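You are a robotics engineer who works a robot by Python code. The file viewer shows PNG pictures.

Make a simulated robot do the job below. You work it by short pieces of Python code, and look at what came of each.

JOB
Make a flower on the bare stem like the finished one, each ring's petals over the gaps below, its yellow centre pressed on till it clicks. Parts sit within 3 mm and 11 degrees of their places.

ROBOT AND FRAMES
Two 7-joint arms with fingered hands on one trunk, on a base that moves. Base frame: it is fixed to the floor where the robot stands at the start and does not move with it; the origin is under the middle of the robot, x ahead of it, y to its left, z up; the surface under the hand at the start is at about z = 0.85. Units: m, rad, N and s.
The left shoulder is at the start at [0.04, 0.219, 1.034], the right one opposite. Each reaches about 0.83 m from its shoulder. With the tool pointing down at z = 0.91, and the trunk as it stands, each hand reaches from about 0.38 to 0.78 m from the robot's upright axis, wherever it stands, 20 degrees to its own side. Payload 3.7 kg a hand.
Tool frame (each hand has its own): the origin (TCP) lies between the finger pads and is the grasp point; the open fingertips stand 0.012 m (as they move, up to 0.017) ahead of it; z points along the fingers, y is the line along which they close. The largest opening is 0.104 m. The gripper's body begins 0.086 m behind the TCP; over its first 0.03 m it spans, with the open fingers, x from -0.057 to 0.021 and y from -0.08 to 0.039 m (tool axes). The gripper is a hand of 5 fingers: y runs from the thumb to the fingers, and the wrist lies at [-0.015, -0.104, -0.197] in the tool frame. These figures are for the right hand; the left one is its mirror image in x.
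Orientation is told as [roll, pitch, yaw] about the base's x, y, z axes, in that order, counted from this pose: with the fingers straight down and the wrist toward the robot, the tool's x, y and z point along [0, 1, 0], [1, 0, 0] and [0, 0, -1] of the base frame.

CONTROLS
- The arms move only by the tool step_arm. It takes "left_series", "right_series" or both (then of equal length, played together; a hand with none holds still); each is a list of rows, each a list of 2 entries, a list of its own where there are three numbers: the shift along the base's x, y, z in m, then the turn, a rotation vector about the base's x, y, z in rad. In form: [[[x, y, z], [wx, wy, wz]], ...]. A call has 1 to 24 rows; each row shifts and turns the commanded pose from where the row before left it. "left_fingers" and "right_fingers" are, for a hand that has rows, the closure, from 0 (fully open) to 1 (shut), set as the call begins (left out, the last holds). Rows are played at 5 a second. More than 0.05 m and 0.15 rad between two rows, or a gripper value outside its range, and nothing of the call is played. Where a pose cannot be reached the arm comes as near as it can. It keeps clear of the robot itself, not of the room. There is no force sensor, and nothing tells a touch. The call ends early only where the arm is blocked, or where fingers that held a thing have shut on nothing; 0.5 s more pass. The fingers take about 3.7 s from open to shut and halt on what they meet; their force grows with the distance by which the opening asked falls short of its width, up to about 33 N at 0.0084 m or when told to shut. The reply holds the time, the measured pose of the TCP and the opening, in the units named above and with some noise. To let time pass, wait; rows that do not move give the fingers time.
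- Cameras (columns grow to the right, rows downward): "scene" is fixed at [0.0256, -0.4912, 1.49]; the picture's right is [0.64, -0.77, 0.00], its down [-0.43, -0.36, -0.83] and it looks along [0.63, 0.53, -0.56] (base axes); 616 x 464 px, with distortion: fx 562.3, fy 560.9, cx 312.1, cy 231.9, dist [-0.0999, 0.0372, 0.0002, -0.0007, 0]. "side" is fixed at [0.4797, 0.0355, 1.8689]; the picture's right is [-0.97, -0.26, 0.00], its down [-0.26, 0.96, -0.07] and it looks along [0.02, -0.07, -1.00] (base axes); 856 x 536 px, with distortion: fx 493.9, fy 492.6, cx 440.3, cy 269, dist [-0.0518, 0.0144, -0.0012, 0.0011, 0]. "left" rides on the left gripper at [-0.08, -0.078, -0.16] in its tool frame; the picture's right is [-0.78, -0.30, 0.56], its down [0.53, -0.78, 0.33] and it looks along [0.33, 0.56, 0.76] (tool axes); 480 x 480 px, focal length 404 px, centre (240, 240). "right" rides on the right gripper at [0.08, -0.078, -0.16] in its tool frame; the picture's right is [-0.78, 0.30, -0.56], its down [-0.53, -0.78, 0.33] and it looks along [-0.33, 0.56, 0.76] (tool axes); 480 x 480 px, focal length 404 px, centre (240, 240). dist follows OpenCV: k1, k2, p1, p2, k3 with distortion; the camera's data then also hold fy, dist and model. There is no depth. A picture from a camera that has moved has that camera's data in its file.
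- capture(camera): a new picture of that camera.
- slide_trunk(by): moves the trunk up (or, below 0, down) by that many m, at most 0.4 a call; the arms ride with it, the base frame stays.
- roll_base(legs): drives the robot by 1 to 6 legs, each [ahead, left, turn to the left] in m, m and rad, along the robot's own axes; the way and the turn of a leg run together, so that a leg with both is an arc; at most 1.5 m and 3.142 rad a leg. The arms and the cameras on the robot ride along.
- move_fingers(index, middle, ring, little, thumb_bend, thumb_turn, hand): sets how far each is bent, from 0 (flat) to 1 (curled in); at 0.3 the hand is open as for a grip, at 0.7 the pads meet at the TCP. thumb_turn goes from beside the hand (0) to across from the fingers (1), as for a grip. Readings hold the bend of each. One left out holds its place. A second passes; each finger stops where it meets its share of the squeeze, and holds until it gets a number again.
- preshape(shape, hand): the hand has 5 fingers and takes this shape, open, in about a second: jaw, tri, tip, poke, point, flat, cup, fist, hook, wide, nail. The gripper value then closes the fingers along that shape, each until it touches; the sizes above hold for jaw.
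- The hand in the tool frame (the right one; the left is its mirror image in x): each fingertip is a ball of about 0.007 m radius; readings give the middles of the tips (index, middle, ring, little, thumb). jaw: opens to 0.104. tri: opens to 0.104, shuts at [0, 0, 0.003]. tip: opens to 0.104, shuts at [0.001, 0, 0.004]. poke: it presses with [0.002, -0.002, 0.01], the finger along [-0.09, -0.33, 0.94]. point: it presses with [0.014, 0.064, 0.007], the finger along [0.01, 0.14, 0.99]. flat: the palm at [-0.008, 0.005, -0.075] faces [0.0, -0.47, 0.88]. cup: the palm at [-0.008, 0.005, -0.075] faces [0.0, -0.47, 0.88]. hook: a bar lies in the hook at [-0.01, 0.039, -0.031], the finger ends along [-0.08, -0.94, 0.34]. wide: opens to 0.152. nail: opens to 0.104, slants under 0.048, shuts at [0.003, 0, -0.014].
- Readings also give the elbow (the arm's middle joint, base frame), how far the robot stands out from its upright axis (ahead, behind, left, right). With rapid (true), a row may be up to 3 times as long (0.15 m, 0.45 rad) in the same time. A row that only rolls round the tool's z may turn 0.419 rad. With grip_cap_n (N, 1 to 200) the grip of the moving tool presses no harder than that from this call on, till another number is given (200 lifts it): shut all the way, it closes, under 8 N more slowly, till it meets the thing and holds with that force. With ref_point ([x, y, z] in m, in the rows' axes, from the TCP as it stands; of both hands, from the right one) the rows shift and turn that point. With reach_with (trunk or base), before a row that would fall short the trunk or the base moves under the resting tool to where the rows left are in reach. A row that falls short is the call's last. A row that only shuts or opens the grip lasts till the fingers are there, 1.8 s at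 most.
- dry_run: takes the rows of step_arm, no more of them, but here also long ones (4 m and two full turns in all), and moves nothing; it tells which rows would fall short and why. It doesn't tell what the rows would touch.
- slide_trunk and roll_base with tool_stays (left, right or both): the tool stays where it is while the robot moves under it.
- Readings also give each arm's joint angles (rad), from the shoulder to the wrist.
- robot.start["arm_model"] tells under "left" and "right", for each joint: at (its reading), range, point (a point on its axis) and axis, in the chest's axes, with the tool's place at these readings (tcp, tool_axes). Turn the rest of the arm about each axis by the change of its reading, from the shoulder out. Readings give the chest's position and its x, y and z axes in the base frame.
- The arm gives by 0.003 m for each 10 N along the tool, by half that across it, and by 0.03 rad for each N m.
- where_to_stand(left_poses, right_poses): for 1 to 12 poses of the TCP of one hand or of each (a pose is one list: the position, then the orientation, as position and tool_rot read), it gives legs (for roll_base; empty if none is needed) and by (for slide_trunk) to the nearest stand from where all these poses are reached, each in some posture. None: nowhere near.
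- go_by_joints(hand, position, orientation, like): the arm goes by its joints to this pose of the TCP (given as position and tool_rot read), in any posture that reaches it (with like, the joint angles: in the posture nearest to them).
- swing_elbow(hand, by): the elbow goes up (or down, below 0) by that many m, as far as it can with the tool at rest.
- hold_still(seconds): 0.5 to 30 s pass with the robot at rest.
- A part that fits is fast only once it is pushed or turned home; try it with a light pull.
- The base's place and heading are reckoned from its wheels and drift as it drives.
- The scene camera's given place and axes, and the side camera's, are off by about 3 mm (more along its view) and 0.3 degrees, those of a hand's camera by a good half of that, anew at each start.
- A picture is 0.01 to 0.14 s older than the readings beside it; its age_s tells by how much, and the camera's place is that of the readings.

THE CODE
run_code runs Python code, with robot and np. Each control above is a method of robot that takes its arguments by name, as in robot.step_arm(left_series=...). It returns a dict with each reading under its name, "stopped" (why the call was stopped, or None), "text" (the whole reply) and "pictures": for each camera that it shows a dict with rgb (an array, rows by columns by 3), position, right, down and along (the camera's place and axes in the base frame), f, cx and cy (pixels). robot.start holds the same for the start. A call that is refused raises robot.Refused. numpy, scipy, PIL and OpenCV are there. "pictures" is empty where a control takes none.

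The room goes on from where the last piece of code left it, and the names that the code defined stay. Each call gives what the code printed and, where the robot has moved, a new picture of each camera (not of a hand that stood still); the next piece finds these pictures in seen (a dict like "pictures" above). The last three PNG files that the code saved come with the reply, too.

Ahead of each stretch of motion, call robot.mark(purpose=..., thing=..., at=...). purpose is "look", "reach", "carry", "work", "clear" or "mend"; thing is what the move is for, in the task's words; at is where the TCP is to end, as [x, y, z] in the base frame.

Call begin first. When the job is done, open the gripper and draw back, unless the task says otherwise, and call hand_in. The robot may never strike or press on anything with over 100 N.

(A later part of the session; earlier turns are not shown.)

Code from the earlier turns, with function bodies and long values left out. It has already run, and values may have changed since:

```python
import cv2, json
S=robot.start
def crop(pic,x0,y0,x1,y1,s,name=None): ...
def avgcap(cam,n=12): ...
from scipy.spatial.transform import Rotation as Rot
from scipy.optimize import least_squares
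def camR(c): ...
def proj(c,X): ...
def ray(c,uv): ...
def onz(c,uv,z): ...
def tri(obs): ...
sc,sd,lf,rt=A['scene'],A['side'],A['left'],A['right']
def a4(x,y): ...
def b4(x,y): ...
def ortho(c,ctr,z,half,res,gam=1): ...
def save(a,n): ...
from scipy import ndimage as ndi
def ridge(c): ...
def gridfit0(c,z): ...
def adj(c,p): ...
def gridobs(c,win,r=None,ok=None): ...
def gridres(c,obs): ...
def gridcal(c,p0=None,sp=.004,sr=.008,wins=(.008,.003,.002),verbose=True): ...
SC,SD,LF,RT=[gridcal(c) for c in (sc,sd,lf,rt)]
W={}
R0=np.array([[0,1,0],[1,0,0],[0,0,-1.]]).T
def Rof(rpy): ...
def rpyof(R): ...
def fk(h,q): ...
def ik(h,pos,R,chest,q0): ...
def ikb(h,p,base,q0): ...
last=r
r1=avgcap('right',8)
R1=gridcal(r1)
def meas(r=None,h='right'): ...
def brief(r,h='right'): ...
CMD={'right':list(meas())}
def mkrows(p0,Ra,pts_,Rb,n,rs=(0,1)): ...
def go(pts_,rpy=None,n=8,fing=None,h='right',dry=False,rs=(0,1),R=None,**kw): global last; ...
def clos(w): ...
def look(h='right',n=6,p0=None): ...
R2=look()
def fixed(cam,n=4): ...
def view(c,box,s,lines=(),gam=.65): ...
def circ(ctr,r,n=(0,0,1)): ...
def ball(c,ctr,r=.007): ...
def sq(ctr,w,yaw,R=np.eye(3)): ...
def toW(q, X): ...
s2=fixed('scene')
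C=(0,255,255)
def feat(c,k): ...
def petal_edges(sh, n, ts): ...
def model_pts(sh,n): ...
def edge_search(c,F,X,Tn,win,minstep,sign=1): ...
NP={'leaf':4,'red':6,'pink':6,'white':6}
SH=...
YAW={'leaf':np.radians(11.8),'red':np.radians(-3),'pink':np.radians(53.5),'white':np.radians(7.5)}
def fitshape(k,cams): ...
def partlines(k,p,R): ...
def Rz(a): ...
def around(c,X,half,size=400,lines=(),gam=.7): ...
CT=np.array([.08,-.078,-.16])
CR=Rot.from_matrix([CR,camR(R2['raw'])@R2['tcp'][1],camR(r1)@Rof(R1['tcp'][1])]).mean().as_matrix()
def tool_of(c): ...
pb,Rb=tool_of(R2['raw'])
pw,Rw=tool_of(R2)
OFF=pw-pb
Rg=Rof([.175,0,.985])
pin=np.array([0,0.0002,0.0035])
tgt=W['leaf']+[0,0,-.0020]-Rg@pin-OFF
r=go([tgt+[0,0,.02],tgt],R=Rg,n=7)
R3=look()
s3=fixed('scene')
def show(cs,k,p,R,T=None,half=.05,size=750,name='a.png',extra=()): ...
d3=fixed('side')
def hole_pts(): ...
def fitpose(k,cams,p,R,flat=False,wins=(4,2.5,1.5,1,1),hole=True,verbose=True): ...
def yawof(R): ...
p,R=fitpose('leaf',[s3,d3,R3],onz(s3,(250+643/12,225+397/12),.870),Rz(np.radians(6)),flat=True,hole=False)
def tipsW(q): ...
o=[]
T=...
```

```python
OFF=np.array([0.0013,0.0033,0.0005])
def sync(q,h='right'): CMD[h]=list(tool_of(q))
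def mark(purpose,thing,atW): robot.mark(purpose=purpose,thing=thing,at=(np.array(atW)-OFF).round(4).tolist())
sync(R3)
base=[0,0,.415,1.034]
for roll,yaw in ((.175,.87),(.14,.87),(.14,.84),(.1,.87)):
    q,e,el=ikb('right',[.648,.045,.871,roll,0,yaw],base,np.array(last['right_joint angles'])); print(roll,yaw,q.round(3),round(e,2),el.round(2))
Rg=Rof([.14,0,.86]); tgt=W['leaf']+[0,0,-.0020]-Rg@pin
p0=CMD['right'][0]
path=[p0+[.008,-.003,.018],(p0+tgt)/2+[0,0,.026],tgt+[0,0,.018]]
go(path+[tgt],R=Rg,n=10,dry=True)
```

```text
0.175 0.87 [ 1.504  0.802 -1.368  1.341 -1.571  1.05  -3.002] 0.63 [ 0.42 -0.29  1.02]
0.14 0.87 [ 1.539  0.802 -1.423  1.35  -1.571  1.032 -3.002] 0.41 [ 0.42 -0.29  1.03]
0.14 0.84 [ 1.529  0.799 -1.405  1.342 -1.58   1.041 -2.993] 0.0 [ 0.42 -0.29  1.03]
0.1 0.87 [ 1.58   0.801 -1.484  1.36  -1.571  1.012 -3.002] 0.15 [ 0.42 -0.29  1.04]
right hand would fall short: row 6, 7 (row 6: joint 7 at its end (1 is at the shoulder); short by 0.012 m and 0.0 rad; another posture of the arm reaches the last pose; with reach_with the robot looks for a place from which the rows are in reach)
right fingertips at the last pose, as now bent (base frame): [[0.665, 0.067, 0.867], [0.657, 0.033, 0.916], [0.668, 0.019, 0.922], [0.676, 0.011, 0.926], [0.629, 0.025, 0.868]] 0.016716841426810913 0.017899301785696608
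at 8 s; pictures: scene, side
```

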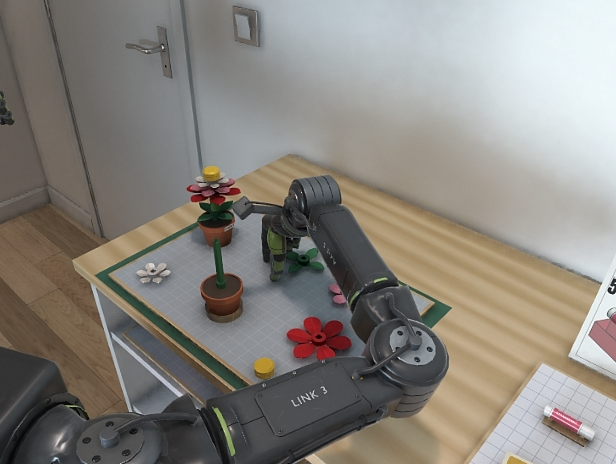

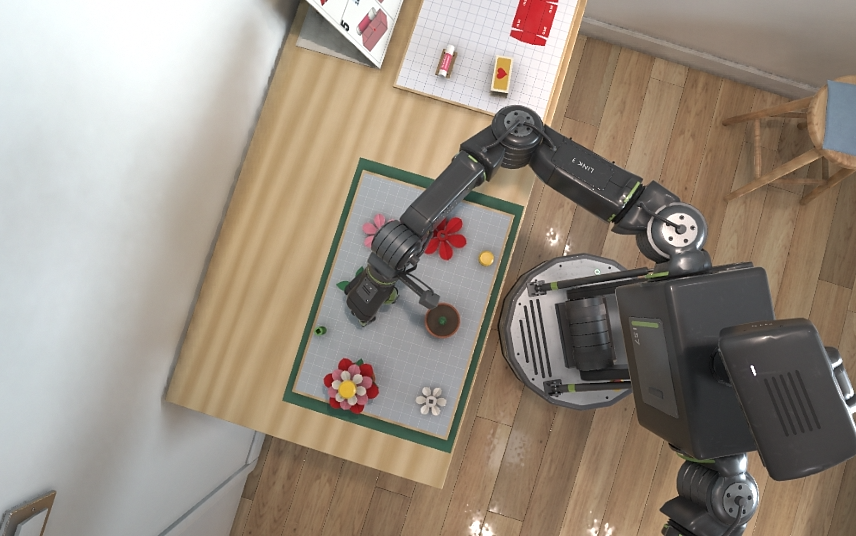

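```python
for roll,yaw in ((.16,.825),(.16,.81),(.16,.795)):
    q,e,el=ikb('right',[.648,.045,.871,roll,0,yaw],base,np.array(last['right_joint angles'])); print(roll,yaw,q.round(3),round(e,2))
    Rg=Rof([roll,0,yaw]); tgt=W['leaf']+[0,0,-.0020]-Rg@pin
    path=[p0+[.008,-.003,.018],(p0+tgt)/2+[0,0,.026],tgt+[0,0,.018]]
    go(path+[tgt],R=Rg,n=10,dry=True,rs=(0,.6))
```

```text
0.16 0.825 [ 1.52   0.801 -1.392  1.339 -1.575  1.042 -2.981] 0.0
every row is in reach
right fingertips at the last pose, as now bent (base frame): [[0.666, 0.066, 0.867], [0.657, 0.032, 0.916], [0.667, 0.018, 0.921], [0.675, 0.009, 0.926], [0.629, 0.026, 0.868]] 0.016725872028405506 0.036717853799380216
0.16 0.81 [ 1.527  0.804 -1.405  1.347 -1.582  1.035 -2.957] 0.0
every row is in reach
right fingertips at the last pose, as now bent (base frame): [[0.666, 0.066, 0.867], [0.657, 0.032, 0.916], [0.667, 0.018, 0.921], [0.675, 0.009, 0.926], [0.628, 0.026, 0.868]] 0.016724934754405237 0.04009798785571699
0.16 0.795 [ 1.535  0.807 -1.418  1.355 -1.59   1.029 -2.932] 0.0
every row is in reach
right fingertips at the last pose, as now bent (base frame): [[0.666, 0.066, 0.867], [0.657, 0.031, 0.916], [0.667, 0.017, 0.921], [0.674, 0.008, 0.926], [0.628, 0.026, 0.868]] 0.0167239798108724 0.04348121236518061
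at 8 s; pictures: scene, side
```

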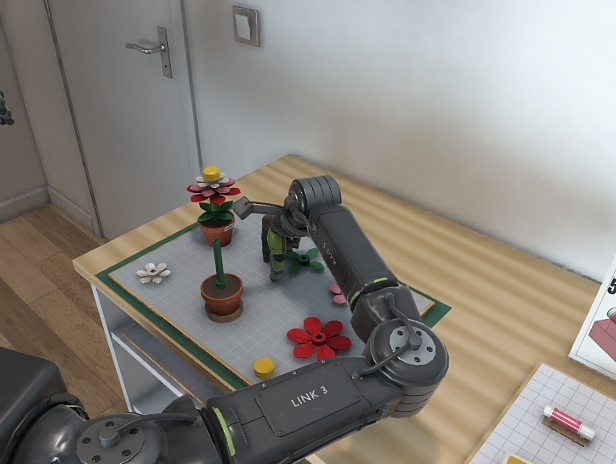

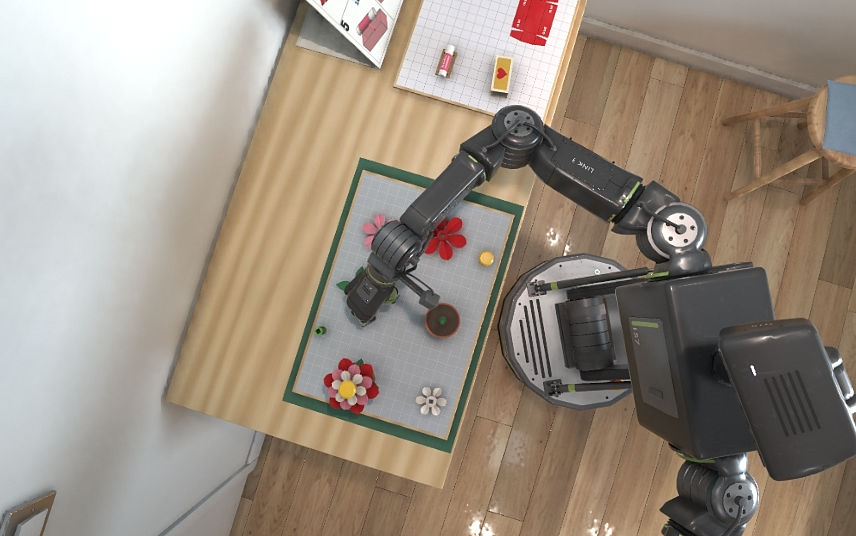

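```python
Rg=Rof([.16,0,.825]); tgt=W['leaf']+[0,0,-.0020]-Rg@pin
path=[p0+[.008,-.003,.018],(p0+tgt)/2+[0,0,.026],tgt+[0,0,.014]]
mark('mend','leaf ring',tgt)
go(path,R=Rg,n=8,rs=(0,.6))
R4=look(); sync(R4); s4=fixed('scene'); T=tipsW(R4)
p,R=fitpose('leaf',[R4,s4],W['leaf'],Rz(YAW['leaf']),flat=True)
print((T[0]+T[4])/2-p,CMD['right'][0]-path[-1],rpyof(CMD['right'][1]))
show([R4,s4],'leaf',p,R,T)
```

```text
t 9.8 stop None pos [0.6476, 0.0462, 0.8851] rot [0.16, -0.002, 0.822] open 0.0406 
 tips [[-0.0002, 0.0275, 0.0045], [-0.0091, -0.0034, -0.0472], [0.0003, -0.0283, 0.0024]] bend [0.54, 0.93, 0.95, 0.96, 0.54, 1.0] 
 q [1.459, 0.789, -1.234, 1.353, -1.653, 1.14, -2.967] el [0.4267, -0.2845, 1.0133] chest [0.0018, 0.0002, 1.0338]
 err mm [-2.  -1.2 -0.4] deg [ 0.08 -0.08 -0.17]
n 114 med 0.02 dp mm [1.45 2.31 1.46] dr deg [-0.073 -0.045  0.021] sd [0.14 0.09 0.09]
leaf at [0.6492 0.0481 0.87  ] rpy deg [0.   0.   4.75] axis [0. 0. 1.] med 0.2 [207, 28, 181]
[-0.      0.0009  0.0124] [0.0003 0.0015 0.0003] [ 0.16   -0.0025  0.8227]
at 10 s; pictures: scene, right, side, a.png
```

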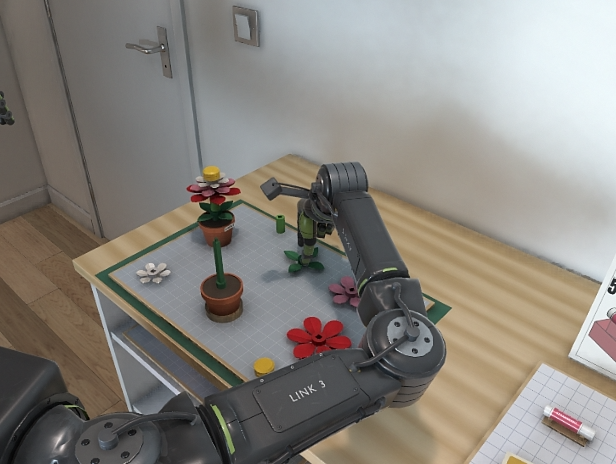

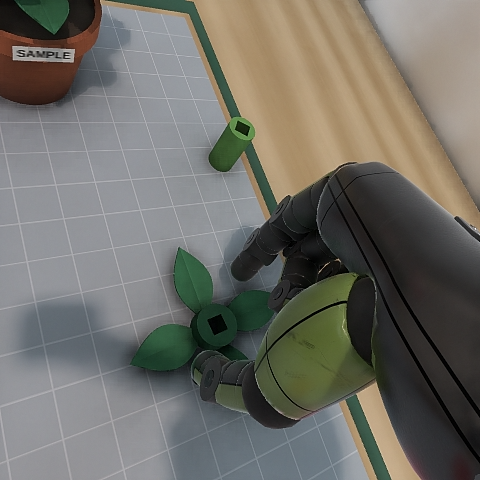

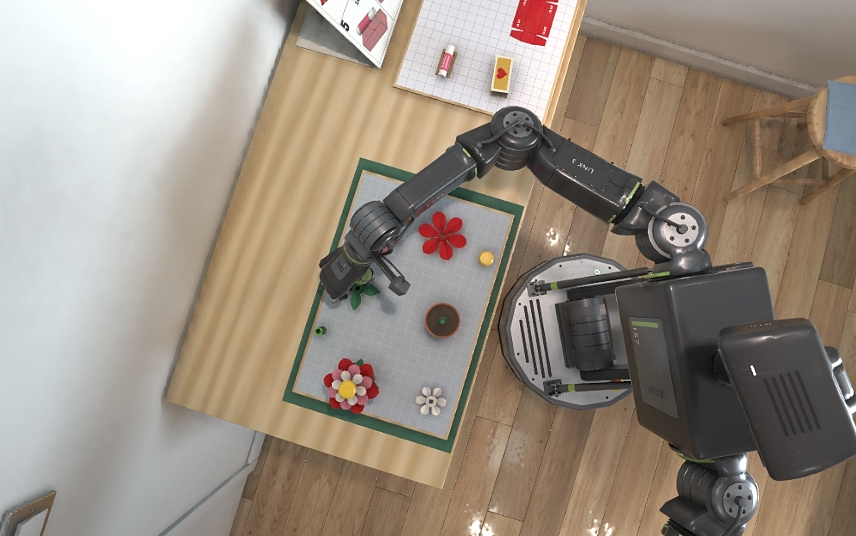

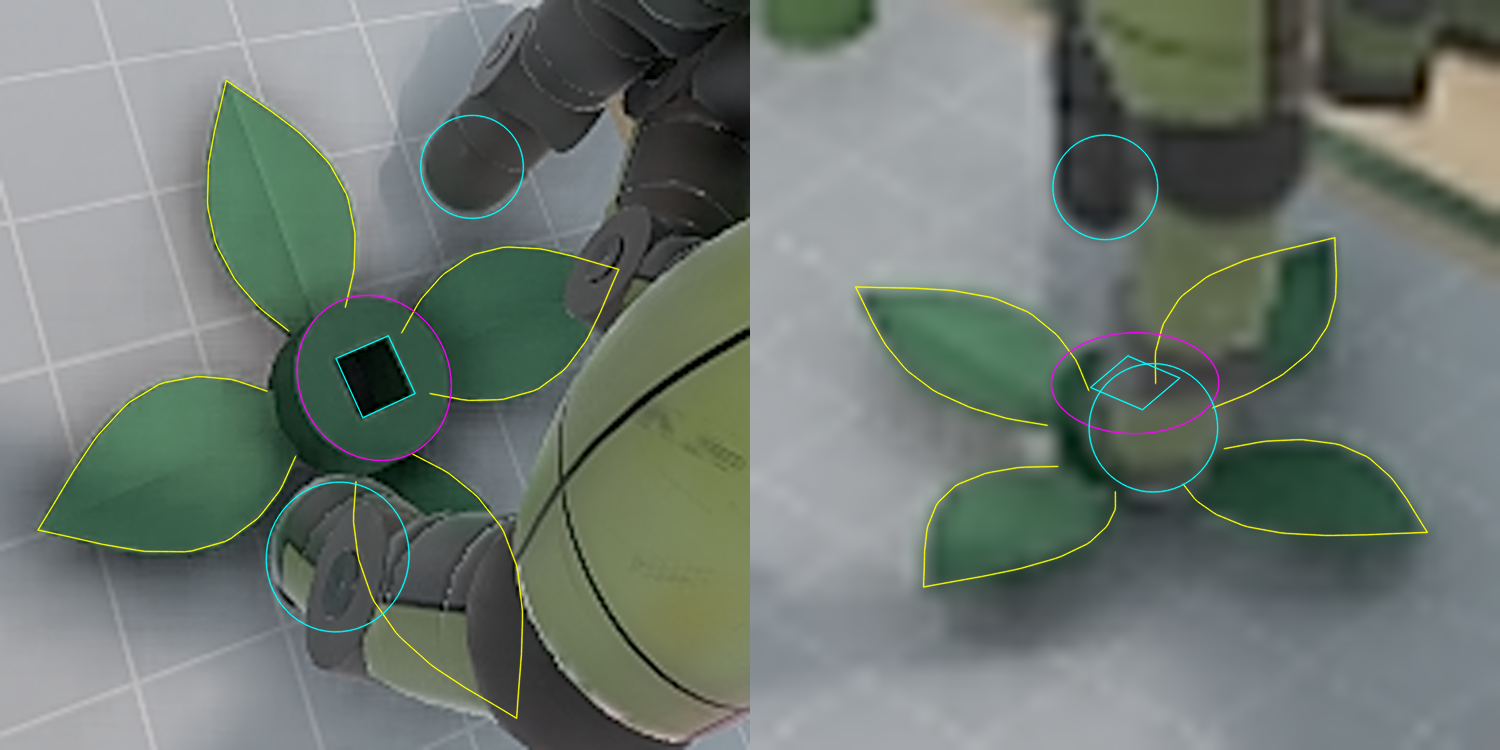

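```python
W['leaf']=p; YAW['leaf']=yawof(R)
pin=np.array([0,0.0004,0.0035]); Rg=CMD['right'][1]
tgt=W['leaf']+[0,0,-.0020]-Rg@pin
mark('reach','leaf ring',tgt)
go(tgt,n=4)
R5=look(); sync(R5); T=tipsW(R5)
p,R=fitpose('leaf',[R5],W['leaf'],Rz(YAW['leaf']),flat=True)
e=CMD['right'][0]-tgt; print((T[0]+T[4])/2-p,e)
Z=[[0,0,0],[0,0,0]]
def grip(c,cap=None,n=1,h='right'):
    global last
    a={h+'_series':[Z]*n,h+'_fingers':float(c)}
    if cap: a['grip_cap_n']=cap
    last=robot.step_arm(**a); brief(last,h)
if np.linalg.norm(p-W['leaf'])<.001 and np.linalg.norm(e)<.0013:
    grip(1,6,n=2)
    R5=look(); sync(R5); T=tipsW(R5); s5=fixed('scene')
    p,R=fitpose('leaf',[R5,s5],p,R)
    print(T[[0,4]]-p)
    show([R5,s5],'leaf',p,R,T)
```

```text
t 11.0 stop None pos [0.6467, 0.0438, 0.869] rot [0.158, -0.004, 0.822] open 0.0406 
 tips [[-0.0002, 0.0275, 0.0045], [-0.0091, -0.0034, -0.0472], [0.0003, -0.0283, 0.0024]] bend [0.54, 0.93, 0.95, 0.96, 0.54, 1.0] 
 q [1.429, 0.798, -1.239, 1.368, -1.665, 1.11, -2.965] el [0.426, -0.287, 1.0073] chest [0.0016, 0.0002, 1.0338]
 err mm [-2.7 -3.6 -2.5] deg [-0.01 -0.14 -0.04]
n 115 med 0.018 dp mm [1.29 1.61 0.53] dr deg [ 0.091 -0.042  0.016] sd [0.11 0.07 0.07]
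leaf at [0.6493 0.0482 0.87  ] rpy deg [0.   0.   4.79] axis [0. 0. 1.] med 0.21 [181, 28]
[-0.0014 -0.0001 -0.0029] [-0.0008  0.0005 -0.001 ]
at 11 s; pictures: scene, right, side
```

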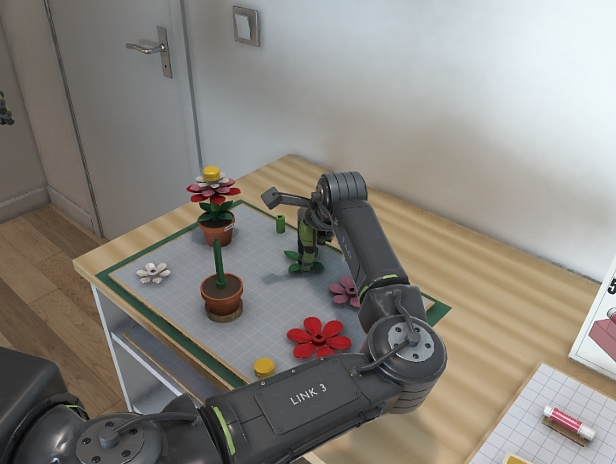

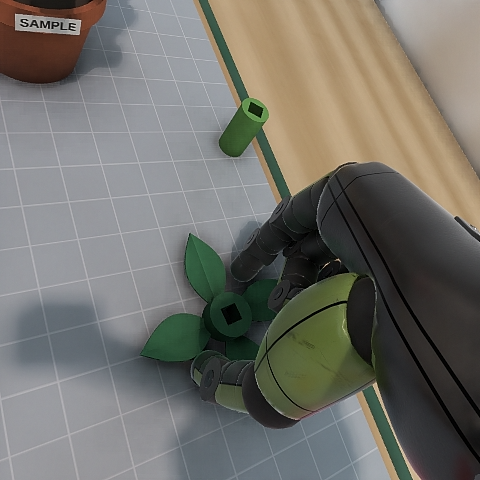

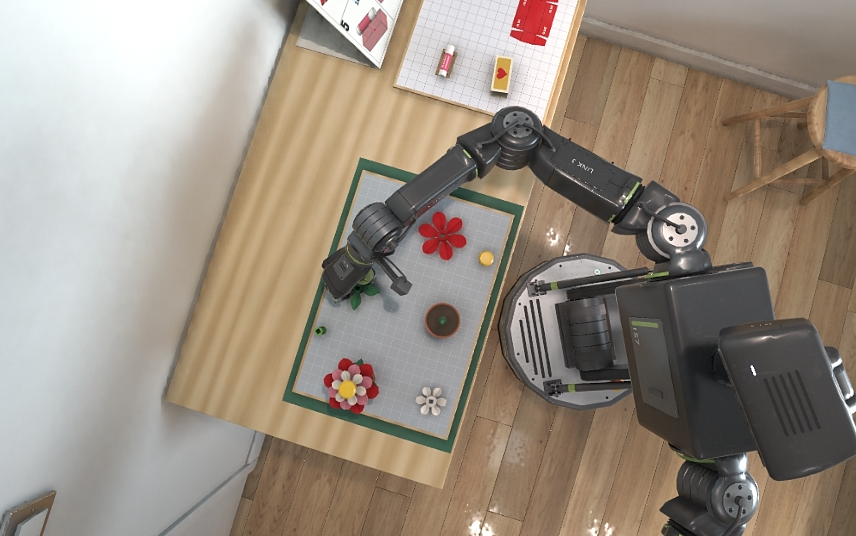

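```python
LOG=[]
def nudge(d,rv=(0,0,0),fing=None,cap=None,n=1,extra=0,h='right'):
    global last
    rows=[[(np.array(d)/n).tolist(),(np.array(rv)/n).tolist()]]*n+[Z]*extra; a={h+'_series':rows}
    if fing is not None: a[h+'_fingers']=float(fing)
    if cap: a['grip_cap_n']=cap
    last=robot.step_arm(**a); brief(last,h); CMD[h]=[CMD[h][0]+d,Rot.from_rotvec(rv).as_matrix()@CMD[h][1]]
def sync(q,h='right'):
    p,R=tool_of(q); e=p-CMD[h][0]; er=Rot.from_matrix(R@CMD[h][1].T).as_rotvec()
    print(' true err mm',(e*1e3).round(2),'deg',np.degrees(er).round(2)); LOG.append((last['time_s'],p,R,e,er,last)); CMD[h]=[p,R]
nudge(-e*[1,1,.8],fing=1,cap=6,extra=6)
R6=look(); sync(R6); T=tipsW(R6); s6=fixed('scene')
p,R=fitpose('leaf',[R6,s6],p,R)
print(T[[0,4]]-p)
show([R6,s6],'leaf',p,R,T)
```

```text
t 12.8 stop None pos [0.6475, 0.044, 0.8699] rot [0.158, -0.004, 0.822] open 0.0172 
 tips [[0.0013, 0.0135, 0.0039], [-0.008, -0.0027, -0.0509], [-0.0003, -0.0171, 0.003]] bend [0.64, 0.95, 0.97, 0.99, 0.63, 1.0] 
 q [1.431, 0.799, -1.239, 1.367, -1.662, 1.112, -2.969] el [0.423, -0.2871, 1.0078] chest [0.0017, 0.0002, 1.0338]
n 116 med 0.02 dp mm [2.07 3.49 0.8 ] dr deg [ 0.044 -0.012 -0.008] sd [0.11 0.07 0.07]
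 true err mm [-0.06 -0.67  0.04] deg [-0.01  0.01 -0.02]
leaf at [0.6484 0.047  0.8703] rpy deg [ 0.98 -1.11  3.75] axis [-0.0194 -0.017   0.9997] med 0.18 [160, 28, 159]
[[ 0.0087  0.0109 -0.0026]
 [-0.0108 -0.0127 -0.0021]]
at 13 s; pictures: scene, right, side, a.png
```

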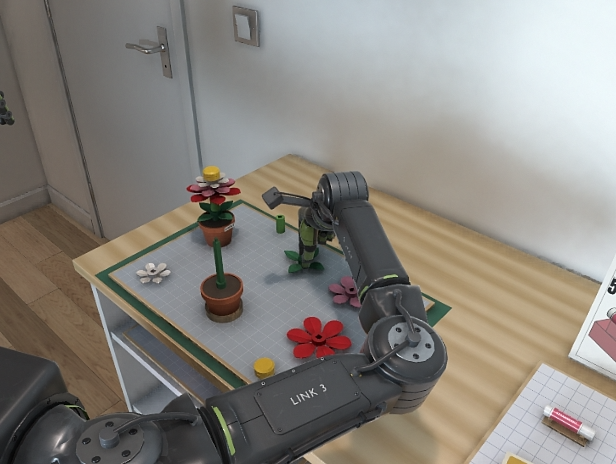

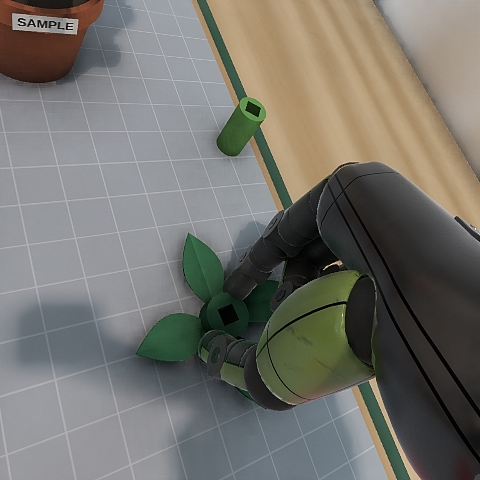

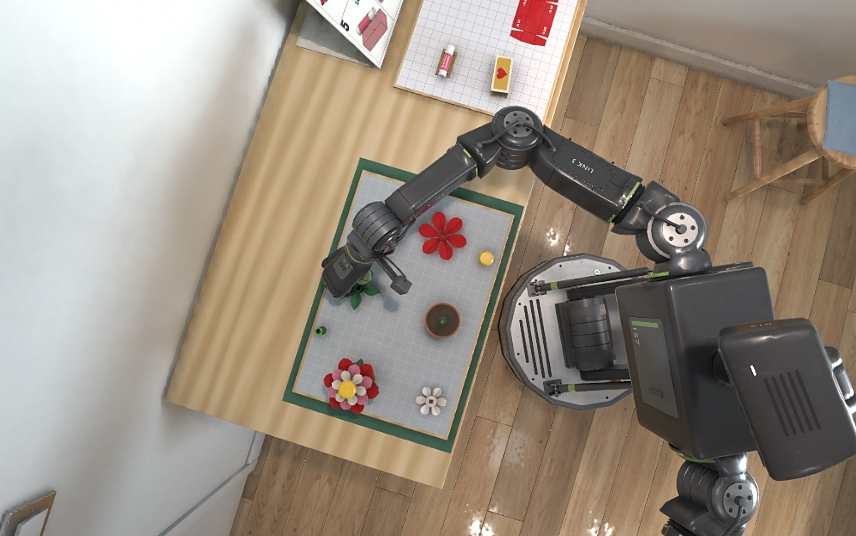

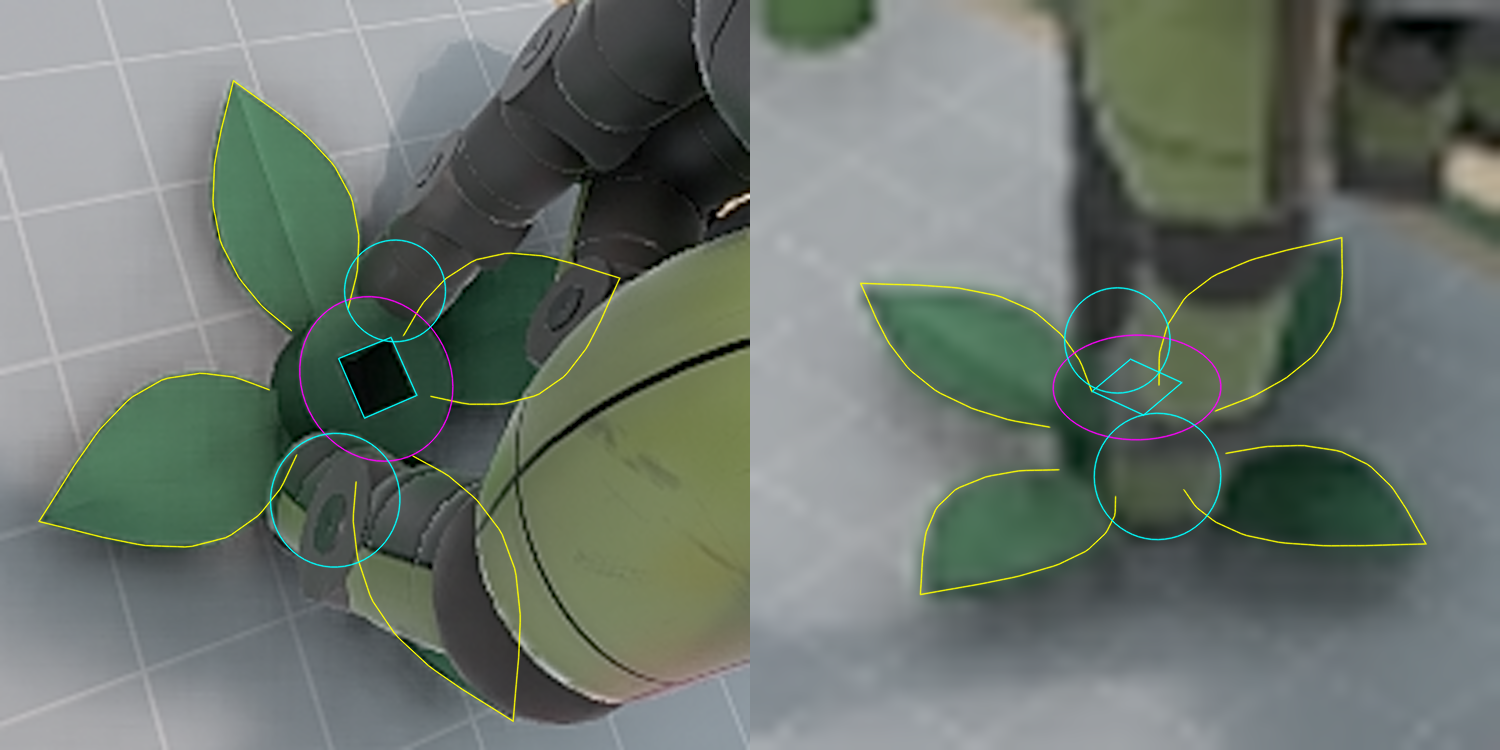

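```python
ST=np.array([0.4676,0.0651]); SY=np.radians(-1.0); ZT=1.005
def hold(p,R,h='right'):
    global HP,HR
    HP=CMD[h][1].T@(p-CMD[h][0]); HR=CMD[h][1].T@R; print(' in hand',(HP*1e3).round(2),Rot.from_matrix(R0@HR).as_euler('xyz',degrees=True).round(2))
def tool_for(p,R): Rt=R@HR.T; return np.array(p)-Rt@HP,Rt
hold(p,R)
tp,tR=tool_for([*ST,ZT+.012+.020],Rz(SY)); p0=CMD['right'][0]
path=[p0+[-.004,0,.04],[.585,.055,1.01],[.51,.062,1.046],tp]
mark('carry','leaf ring',[*ST,.932])
go(path,R=tR,n=16,rs=(0,.5))
def stemlines(zs=.999,w=.0077,z0=.917):
    a=sq([*ST,zs],w,SY); b=sq([*ST,z0],w,SY); O=(255,120,0)
    return [(a,O),(b,O),(circ([*ST,ZT],.0022),O)]+[(np.array([a[i],b[i]]),O) for i in range(4)]
def check(k,cams=('scene','side'),half=.05,**kw):
    global Q,CS,p,R
    Q=look(); sync(Q); CS=[Q]+[fixed(c) for c in cams]
    p,R=fitpose(k,CS,CMD['right'][0]+CMD['right'][1]@HP,CMD['right'][1]@HR,**kw); hold(p,R)
    b=p-R[:,2]*.012; print(' bottom - stem mm',((b[:2]-ST)*1e3).round(2),'z bottom',b[2].round(4),'yaw diff',np.degrees(yawof(R)-SY).round(2))
    show(CS,k,p,R,half=half,size=520 if len(CS)>2 else 750,extra=stemlines())
check('leaf')
```

```text
in hand [ 0.71 -0.41  1.12] [ -5.88  -7.28 -42.9 ]
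t 16.5 stop None pos [0.4681, 0.061, 1.0389] rot [0.161, 0.021, 0.741] open 0.0164 
 tips [[0.0007, 0.0152, 0.004], [-0.009, -0.0019, -0.0591], [-0.0003, -0.0171, 0.003]] bend [0.63, 1.0, 1.0, 1.0, 0.63, 1.0] 
 q [1.778, 0.82, -1.136, 1.902, -1.588, 1.534, -2.3] el [0.4178, -0.2965, 1.0887] chest [0.0011, 0.0002, 1.0338]
 err mm [-0.4 -3.7  0.9] deg [ 0.04 -0.09  0.07]
n 188 med 0.031 dp mm [1.71 2.29 0.56] dr deg [ 0.015 -0.01   0.061] sd [0.17 0.18 0.11]
 true err mm [ 1.21 -0.55  1.  ] deg [ 0.05 -0.08  0.19]
leaf at [0.4691 0.0649 1.0372] rpy deg [-0.    1.2  -1.35] axis [0.021  0.     0.9998] med 0.19 [153, 20, 222, 128]
 in hand [0.65 0.01 1.89] [ -5.87  -6.06 -43.57]
 bottom - stem mm [ 1.21 -0.23] z bottom 1.0252 yaw diff -0.35
at 16 s; pictures: scene, right, side, a.png
```

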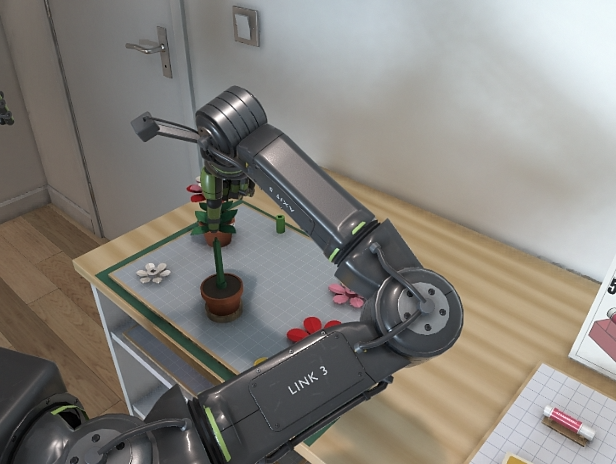

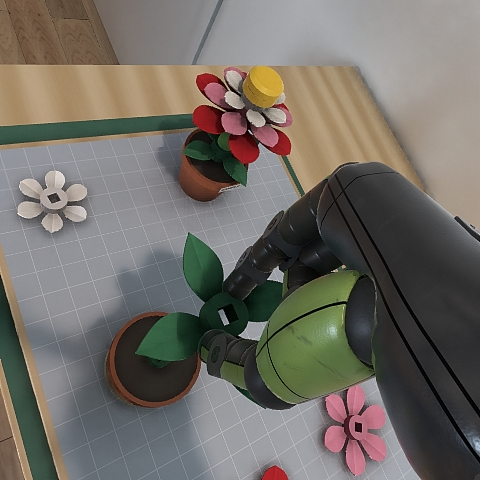

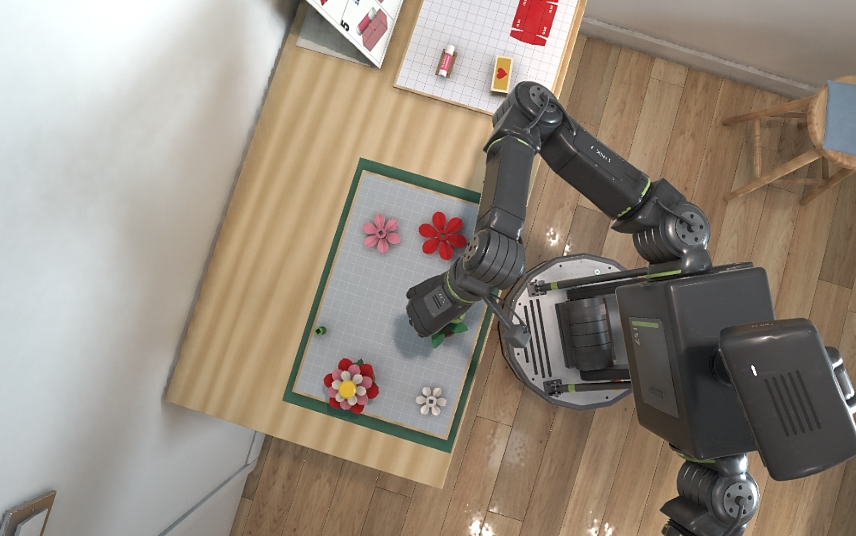

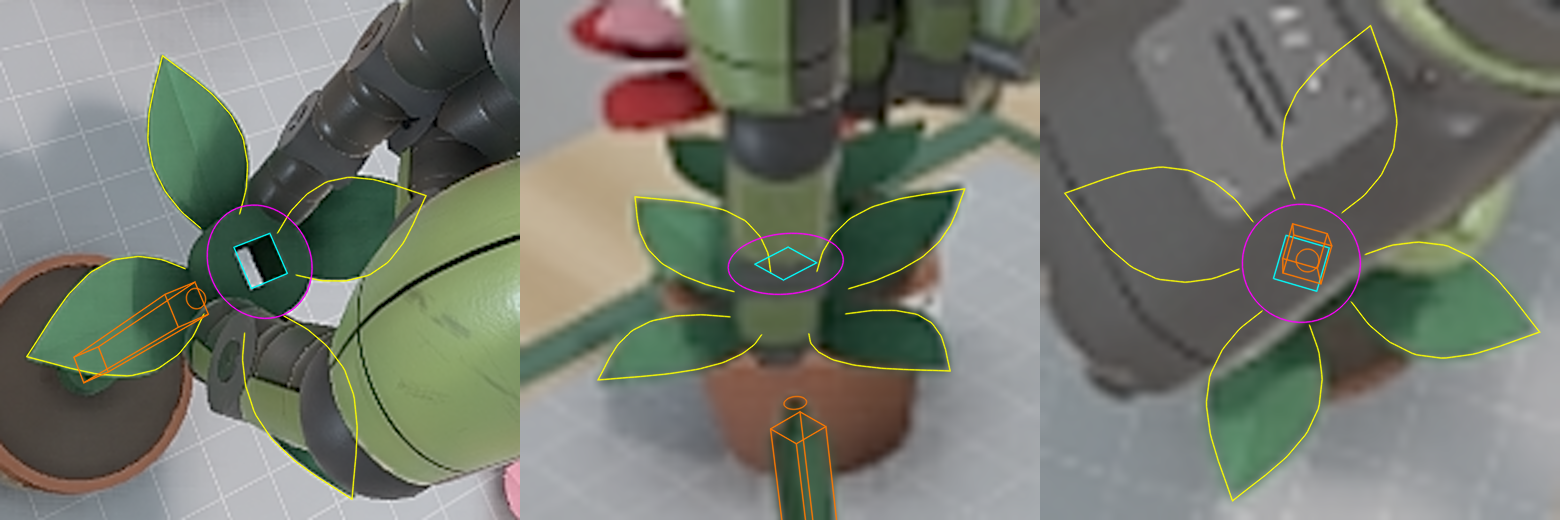

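```python
R7=Q
# pot rim (inner top edge) centre from several views
t=np.linspace(0,2*np.pi,120,endpoint=False); U=np.stack([np.cos(t),np.sin(t),0*t],-1); TU=np.stack([-np.sin(t),np.cos(t),0*t],-1)
def fitpot(cams,x=None):
    x=np.array([*ST,.9095,.034]) if x is None else x.copy(); x0=x.copy()
    for win in (2,1.2,1):
        X=x[:3]+x[3]*U; ob=[]
        for c in cams:
            e,nr,ok=edge_search(c,(c['rgb'][...,0]-c['rgb'][...,2]).astype(np.float32),X,TU,win,5)
            far=((X-c['position'])*U).sum(1)>0; ob.append((c,e,nr,ok&(far|(ray(c,proj(c,x[:3]))[2]<-.985))))
        s=least_squares(lambda x:np.r_[np.concatenate([((proj(c,x[:3]+x[3]*U)-e)*nr).sum(1)[ok] for c,e,nr,ok in ob])/.25,(x-x0)/.003],x,loss='cauchy',x_scale=.001); x=s.x
    print('pot',x,[int(o[3].sum()) for o in ob],np.median(abs(s.fun))*.25); return x
POT=fitpot([SC,SD,R1,R7,R2,R3])
# stem silhouette in R1 and scene
def stem_sil(c,x):
    cx,cy,yaw,w,zs=x; a=sq([cx,cy,zs],w,yaw); X=[];Tn=[]
    nrm=[Rz(yaw+np.pi/2*(i+1))[:,0] for i in range(4)]; vis=[(c['position']-a[i])@nrm[i]>0 for i in range(4)]
    return vis
def stem_pts(x,vis,zlo):
    cx,cy,yaw,w,zs=x; a=sq([cx,cy,zs],w,yaw); X=[];Tn=[]
    for i in range(4):
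        if not vis[i]:
            for u in np.linspace(.15,.85,8): X.append(a[i]+(a[i+1]-a[i])*u); Tn.append(a[i+1]-a[i])
        if vis[i]!=vis[i-1]:
            for z in np.linspace(zlo,zs-.002,14): X.append([*a[i][:2],z]); Tn.append([0,0,-1 if vis[i] else 1])
    return np.array(X),np.array(Tn,float)
x=np.array([*ST,SY,.0077,.999]); x0=x.copy(); cams=[(R1,.96),(SC,.945)]; V=[stem_sil(c,x) for c,_ in cams]
for win in (1.5,1,1):
    ob=[(c,v,zl,*edge_search(c,feat(c,'stem'),*stem_pts(x,v,zl),win,3)) for (c,zl),v in zip(cams,V)]
    s=least_squares(lambda x:np.r_[np.concatenate([((proj(c,stem_pts(x,v,zl)[0])-e)*nr).sum(1)[ok] for c,v,zl,e,nr,ok in ob])/.25,(x-x0)/[.003,.003,.2,.002,.002]],x,loss='cauchy',x_scale=[.001,.001,.05,.001,.001]); x=s.x
print('stem',x,np.degrees(x[2]))
save(np.hstack([around(c,np.array([*ST,.995]),.014,750,stemlines(),.55) for c in (R1,SC)]),'a.png')
save(np.hstack([around(c,np.array([*ST,.995]),.014,750,[],.55) for c in (R1,SC)]),'b.png')
```

```text
pot [0.4673 0.0655 0.9104 0.0341] [57, 120, 62, 50, 16, 7] 0.22210641849862434
stem [ 0.4673  0.0653 -0.0913  0.008   0.9988] -5.232197794230519
at 16 s; pictures: a.png, b.png
```

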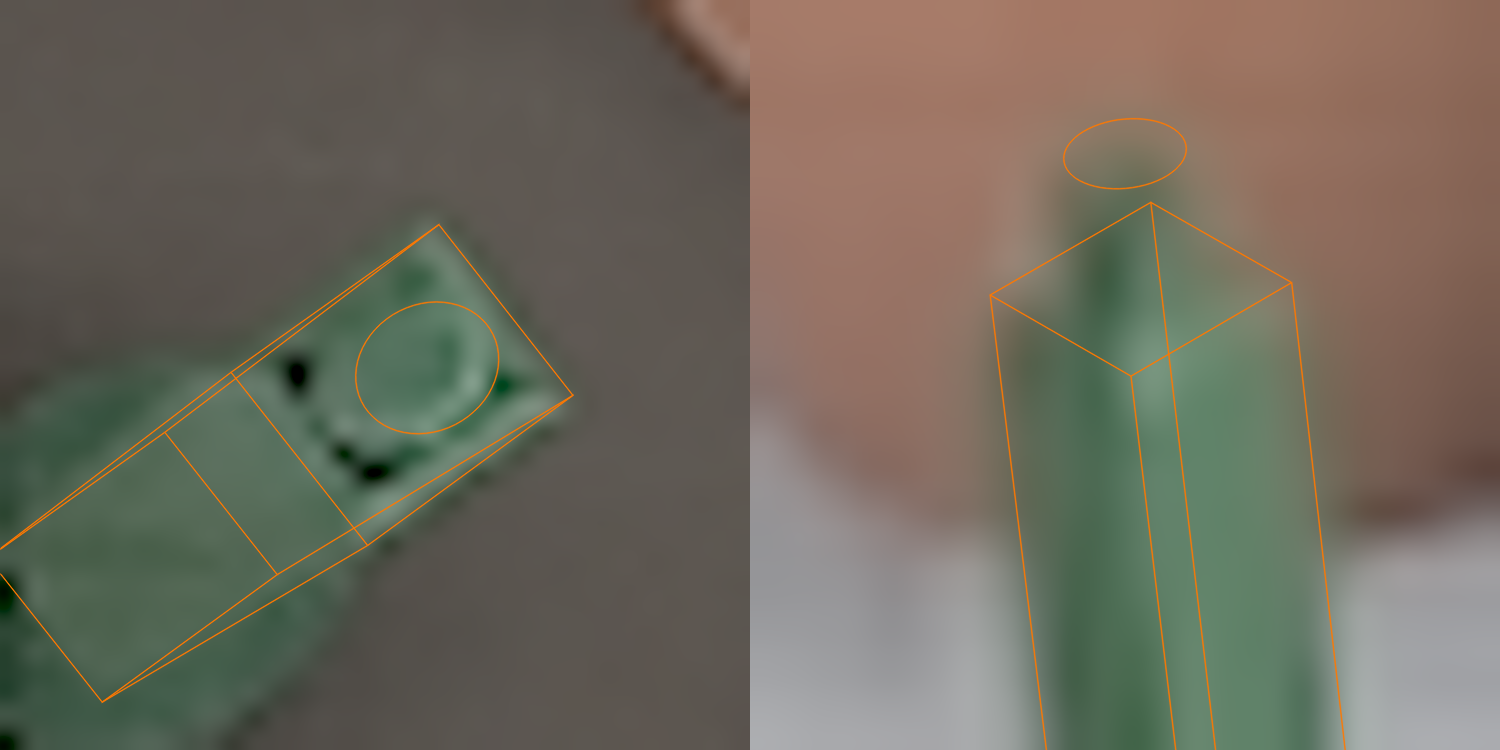

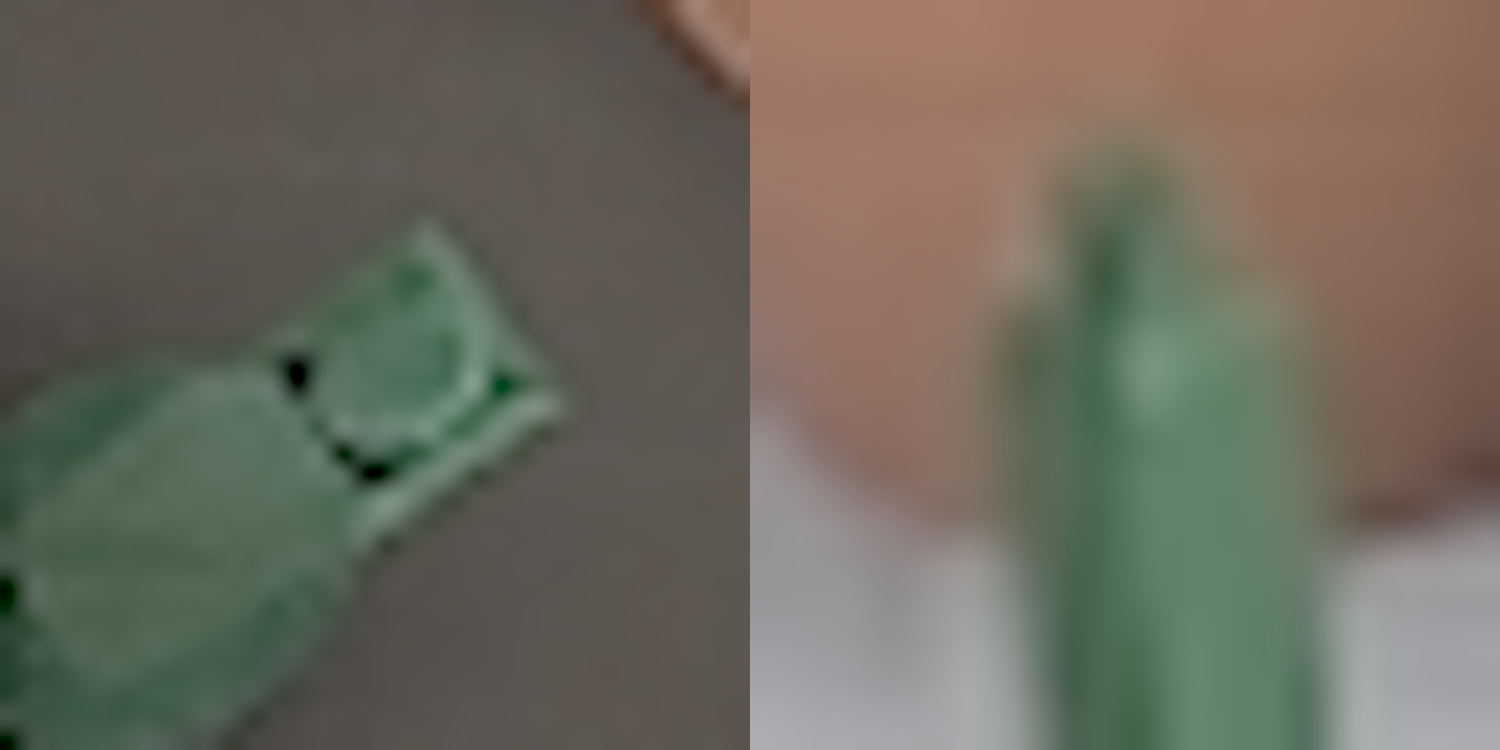

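```python
ST=np.array([0.4673,0.0653])
o=ortho(R1,ST,.998,.007,.00005); 
for f_ in (o[...,1]-o[...,0],o[...,1]):
    gy,gx=np.gradient(ndi.gaussian_filter(f_,8)); yy,xx=(np.mgrid[:280,:280]-139.5)*.05
    for nm,m in (('far',(abs(xx)<2.8)&(yy<-3.2)&(yy>-4.8)),('right',(abs(yy)<2.8)&(xx>3.2)&(xx<4.8)),('left',(abs(yy)<2.8)&(xx<-3.2)&(xx>-4.8))):
        z=((gx+1j*gy)[m]).sum(); print(nm,round(-np.degrees(np.angle(z**4)/4),1),end='; ')
    print()
SY=np.radians(-3.0)
def stemlines(zs=.998,w=.0078,z0=.917):
    a=sq([*ST,zs],w,SY); b=sq([*ST,z0],w,SY); O=(255,120,0)
    return [(a,O),(b,O),(circ([*ST,1.004],.002),O)]+[(np.array([a[i],b[i]]),O) for i in range(4)]
tp,tR=tool_for([*ST,1.002+.012],Rz(SY)); p0=CMD['right'][0]
go([[tp[0],tp[1],p0[2]-.012],tp],R=tR,n=5,rs=(0,.6))
check('leaf')
save(around(Q,p,.016,800,[],.45),'b.png')
```

```text
far -1.7; right -1.3; left -0.5; 
far -5.1; right -3.8; left 2.9; 
t 17.8 stop None pos [0.4665, 0.0631, 1.0136] rot [0.149, 0.008, 0.717] open 0.0164 
 tips [[0.0007, 0.0152, 0.004], [-0.009, -0.0019, -0.0591], [-0.0003, -0.0171, 0.003]] bend [0.63, 1.0, 1.0, 1.0, 0.63, 1.0] 
 q [1.737, 0.845, -1.155, 1.976, -1.649, 1.497, -2.243] el [0.4168, -0.3002, 1.08] chest [0.0012, 0.0002, 1.0338]
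 err mm [-1.4 -1.5 -2.2] deg [-0.01  0.17  0.17]
n 187 med 0.029 dp mm [2.75 4.32 0.75] dr deg [ 0.037  0.001 -0.051] sd [0.14 0.16 0.1 ]
 true err mm [-0.19  0.15 -0.42] deg [0.15 0.23 0.2 ]
leaf at [0.4665 0.0652 1.0148] rpy deg [-0.25 -0.55 -3.05] axis [-0.0097  0.0044  0.9999] med 0.22 [143, 23, 215, 124]
 in hand [ 1.02 -0.64  0.73] [ -6.21  -6.89 -43.74]
 bottom - stem mm [-0.69 -0.18] z bottom 1.0028 yaw diff -0.05
at 18 s; pictures: scene, right, side, a.png, b.png
```

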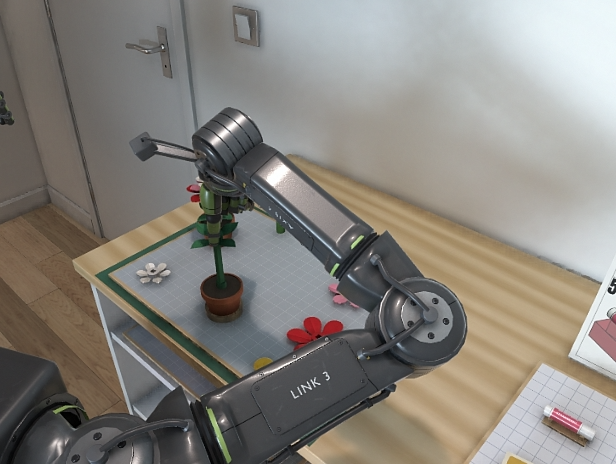

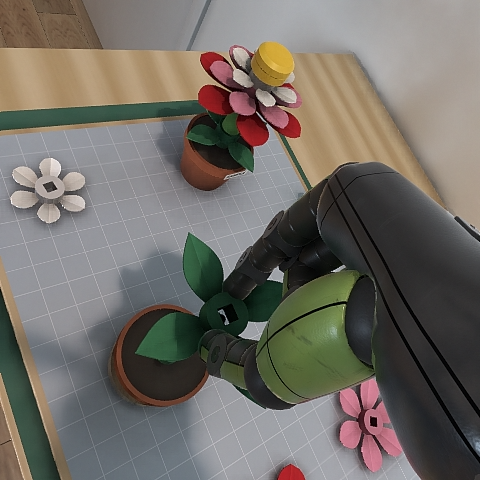

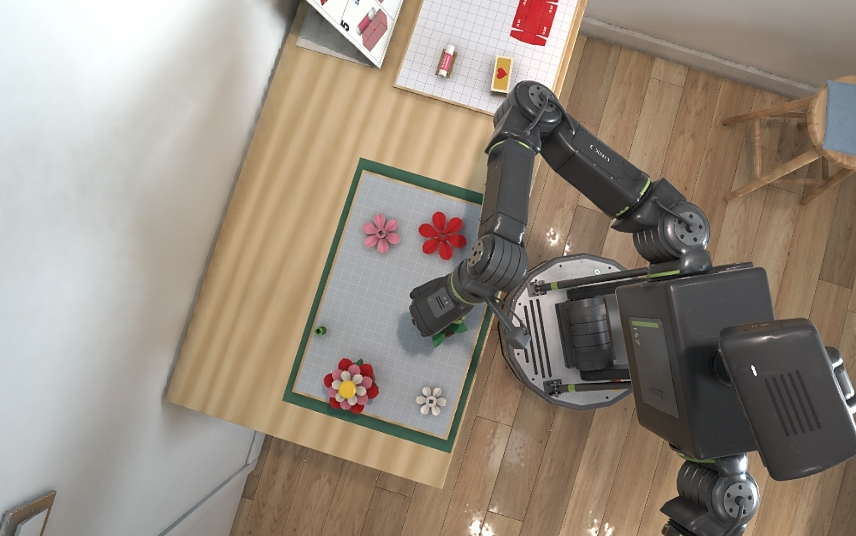

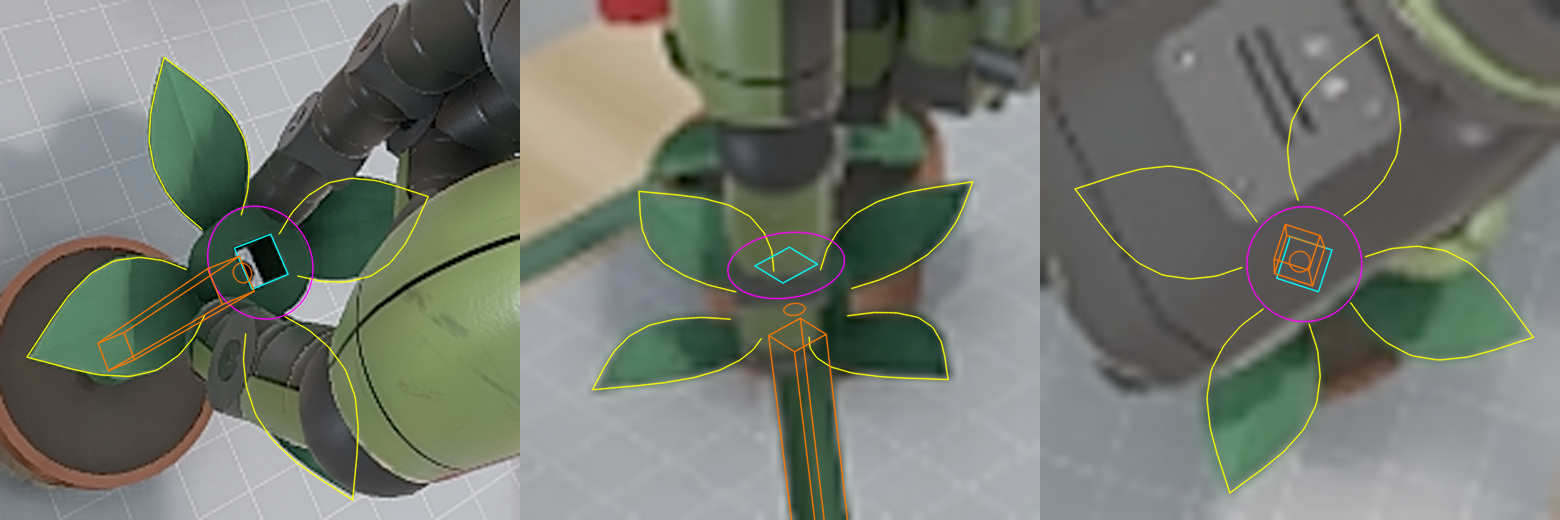

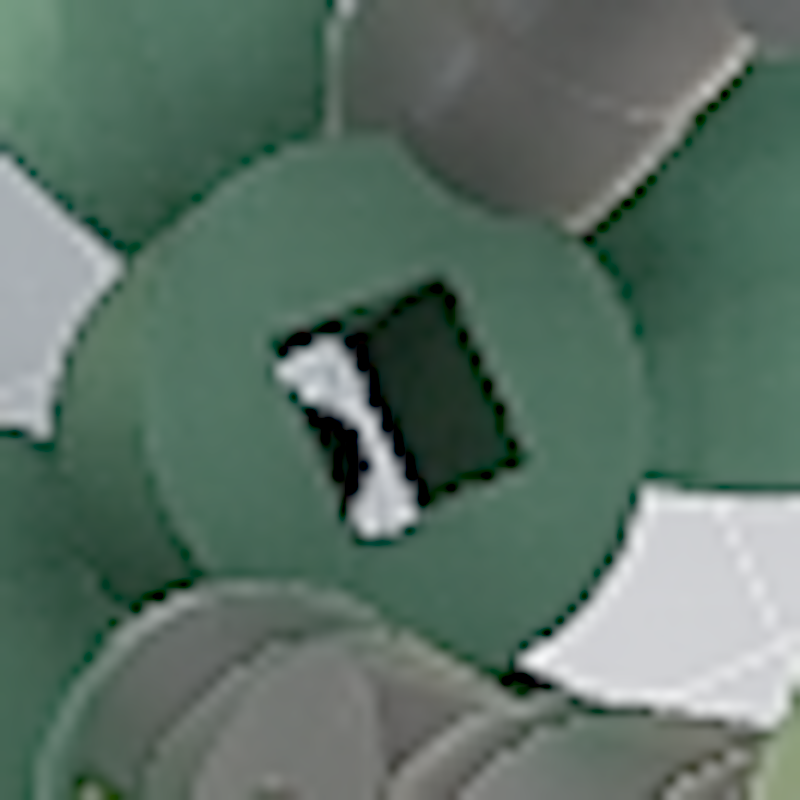

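```python
SY=np.radians(-2.0)
HP=np.array([.8,-.35,1.25])*1e-3; HR=R0.T@Rot.from_euler('xyz',[-6.0,-6.6,-43.65],degrees=True).as_matrix()
HP0,HR0=HP.copy(),HR.copy(); Q0=Q
tp,tR=tool_for([*ST,0.9945+.012],Rz(SY)); p0=CMD['right'][0]; print(tp-p0)
go([[tp[0],tp[1],p0[2]-.003],tp],R=tR,n=5,rs=(0,.4))
check('leaf')
save(np.hstack([around(Q,p,.016,700,[],.45),cv2.resize(np.abs(Q['rgb']-Q0['rgb'])[215:415,120:320]*4,(700,700))]),'b.png')
```

```text
[ 0.0005  0.0001 -0.0077]
t 19.2 stop None pos [0.4666, 0.0621, 1.0082] rot [0.151, 0.009, 0.724] open 0.0164 
 tips [[0.0007, 0.0152, 0.004], [-0.009, -0.0019, -0.0591], [-0.0003, -0.0171, 0.003]] bend [0.63, 1.0, 1.0, 1.0, 0.63, 1.0] 
 q [1.719, 0.852, -1.161, 1.984, -1.658, 1.484, -2.251] el [0.4147, -0.3023, 1.0741] chest [0.0011, 0.0002, 1.0338]
 err mm [-1.6 -2.7  0.6] deg [-0.12 -0.23 -0.56]
n 185 med 0.032 dp mm [2.57 2.08 0.67] dr deg [-0.054  0.053  0.061] sd [0.13 0.15 0.1 ]
 true err mm [0.06 0.22 0.16] deg [-0.07 -0.23 -0.45]
leaf at [0.4675 0.0656 1.0062] rpy deg [-0.14  0.13 -2.34] axis [0.0022 0.0025 1.    ] med 0.21 [151, 27, 198, 124]
 in hand [ 0.73 -0.16  1.68] [ -6.09  -6.24 -43.57]
 bottom - stem mm [0.19 0.31] z bottom 0.9942 yaw diff -0.33
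at 19 s; pictures: scene, right, side, a.png, b.png
```

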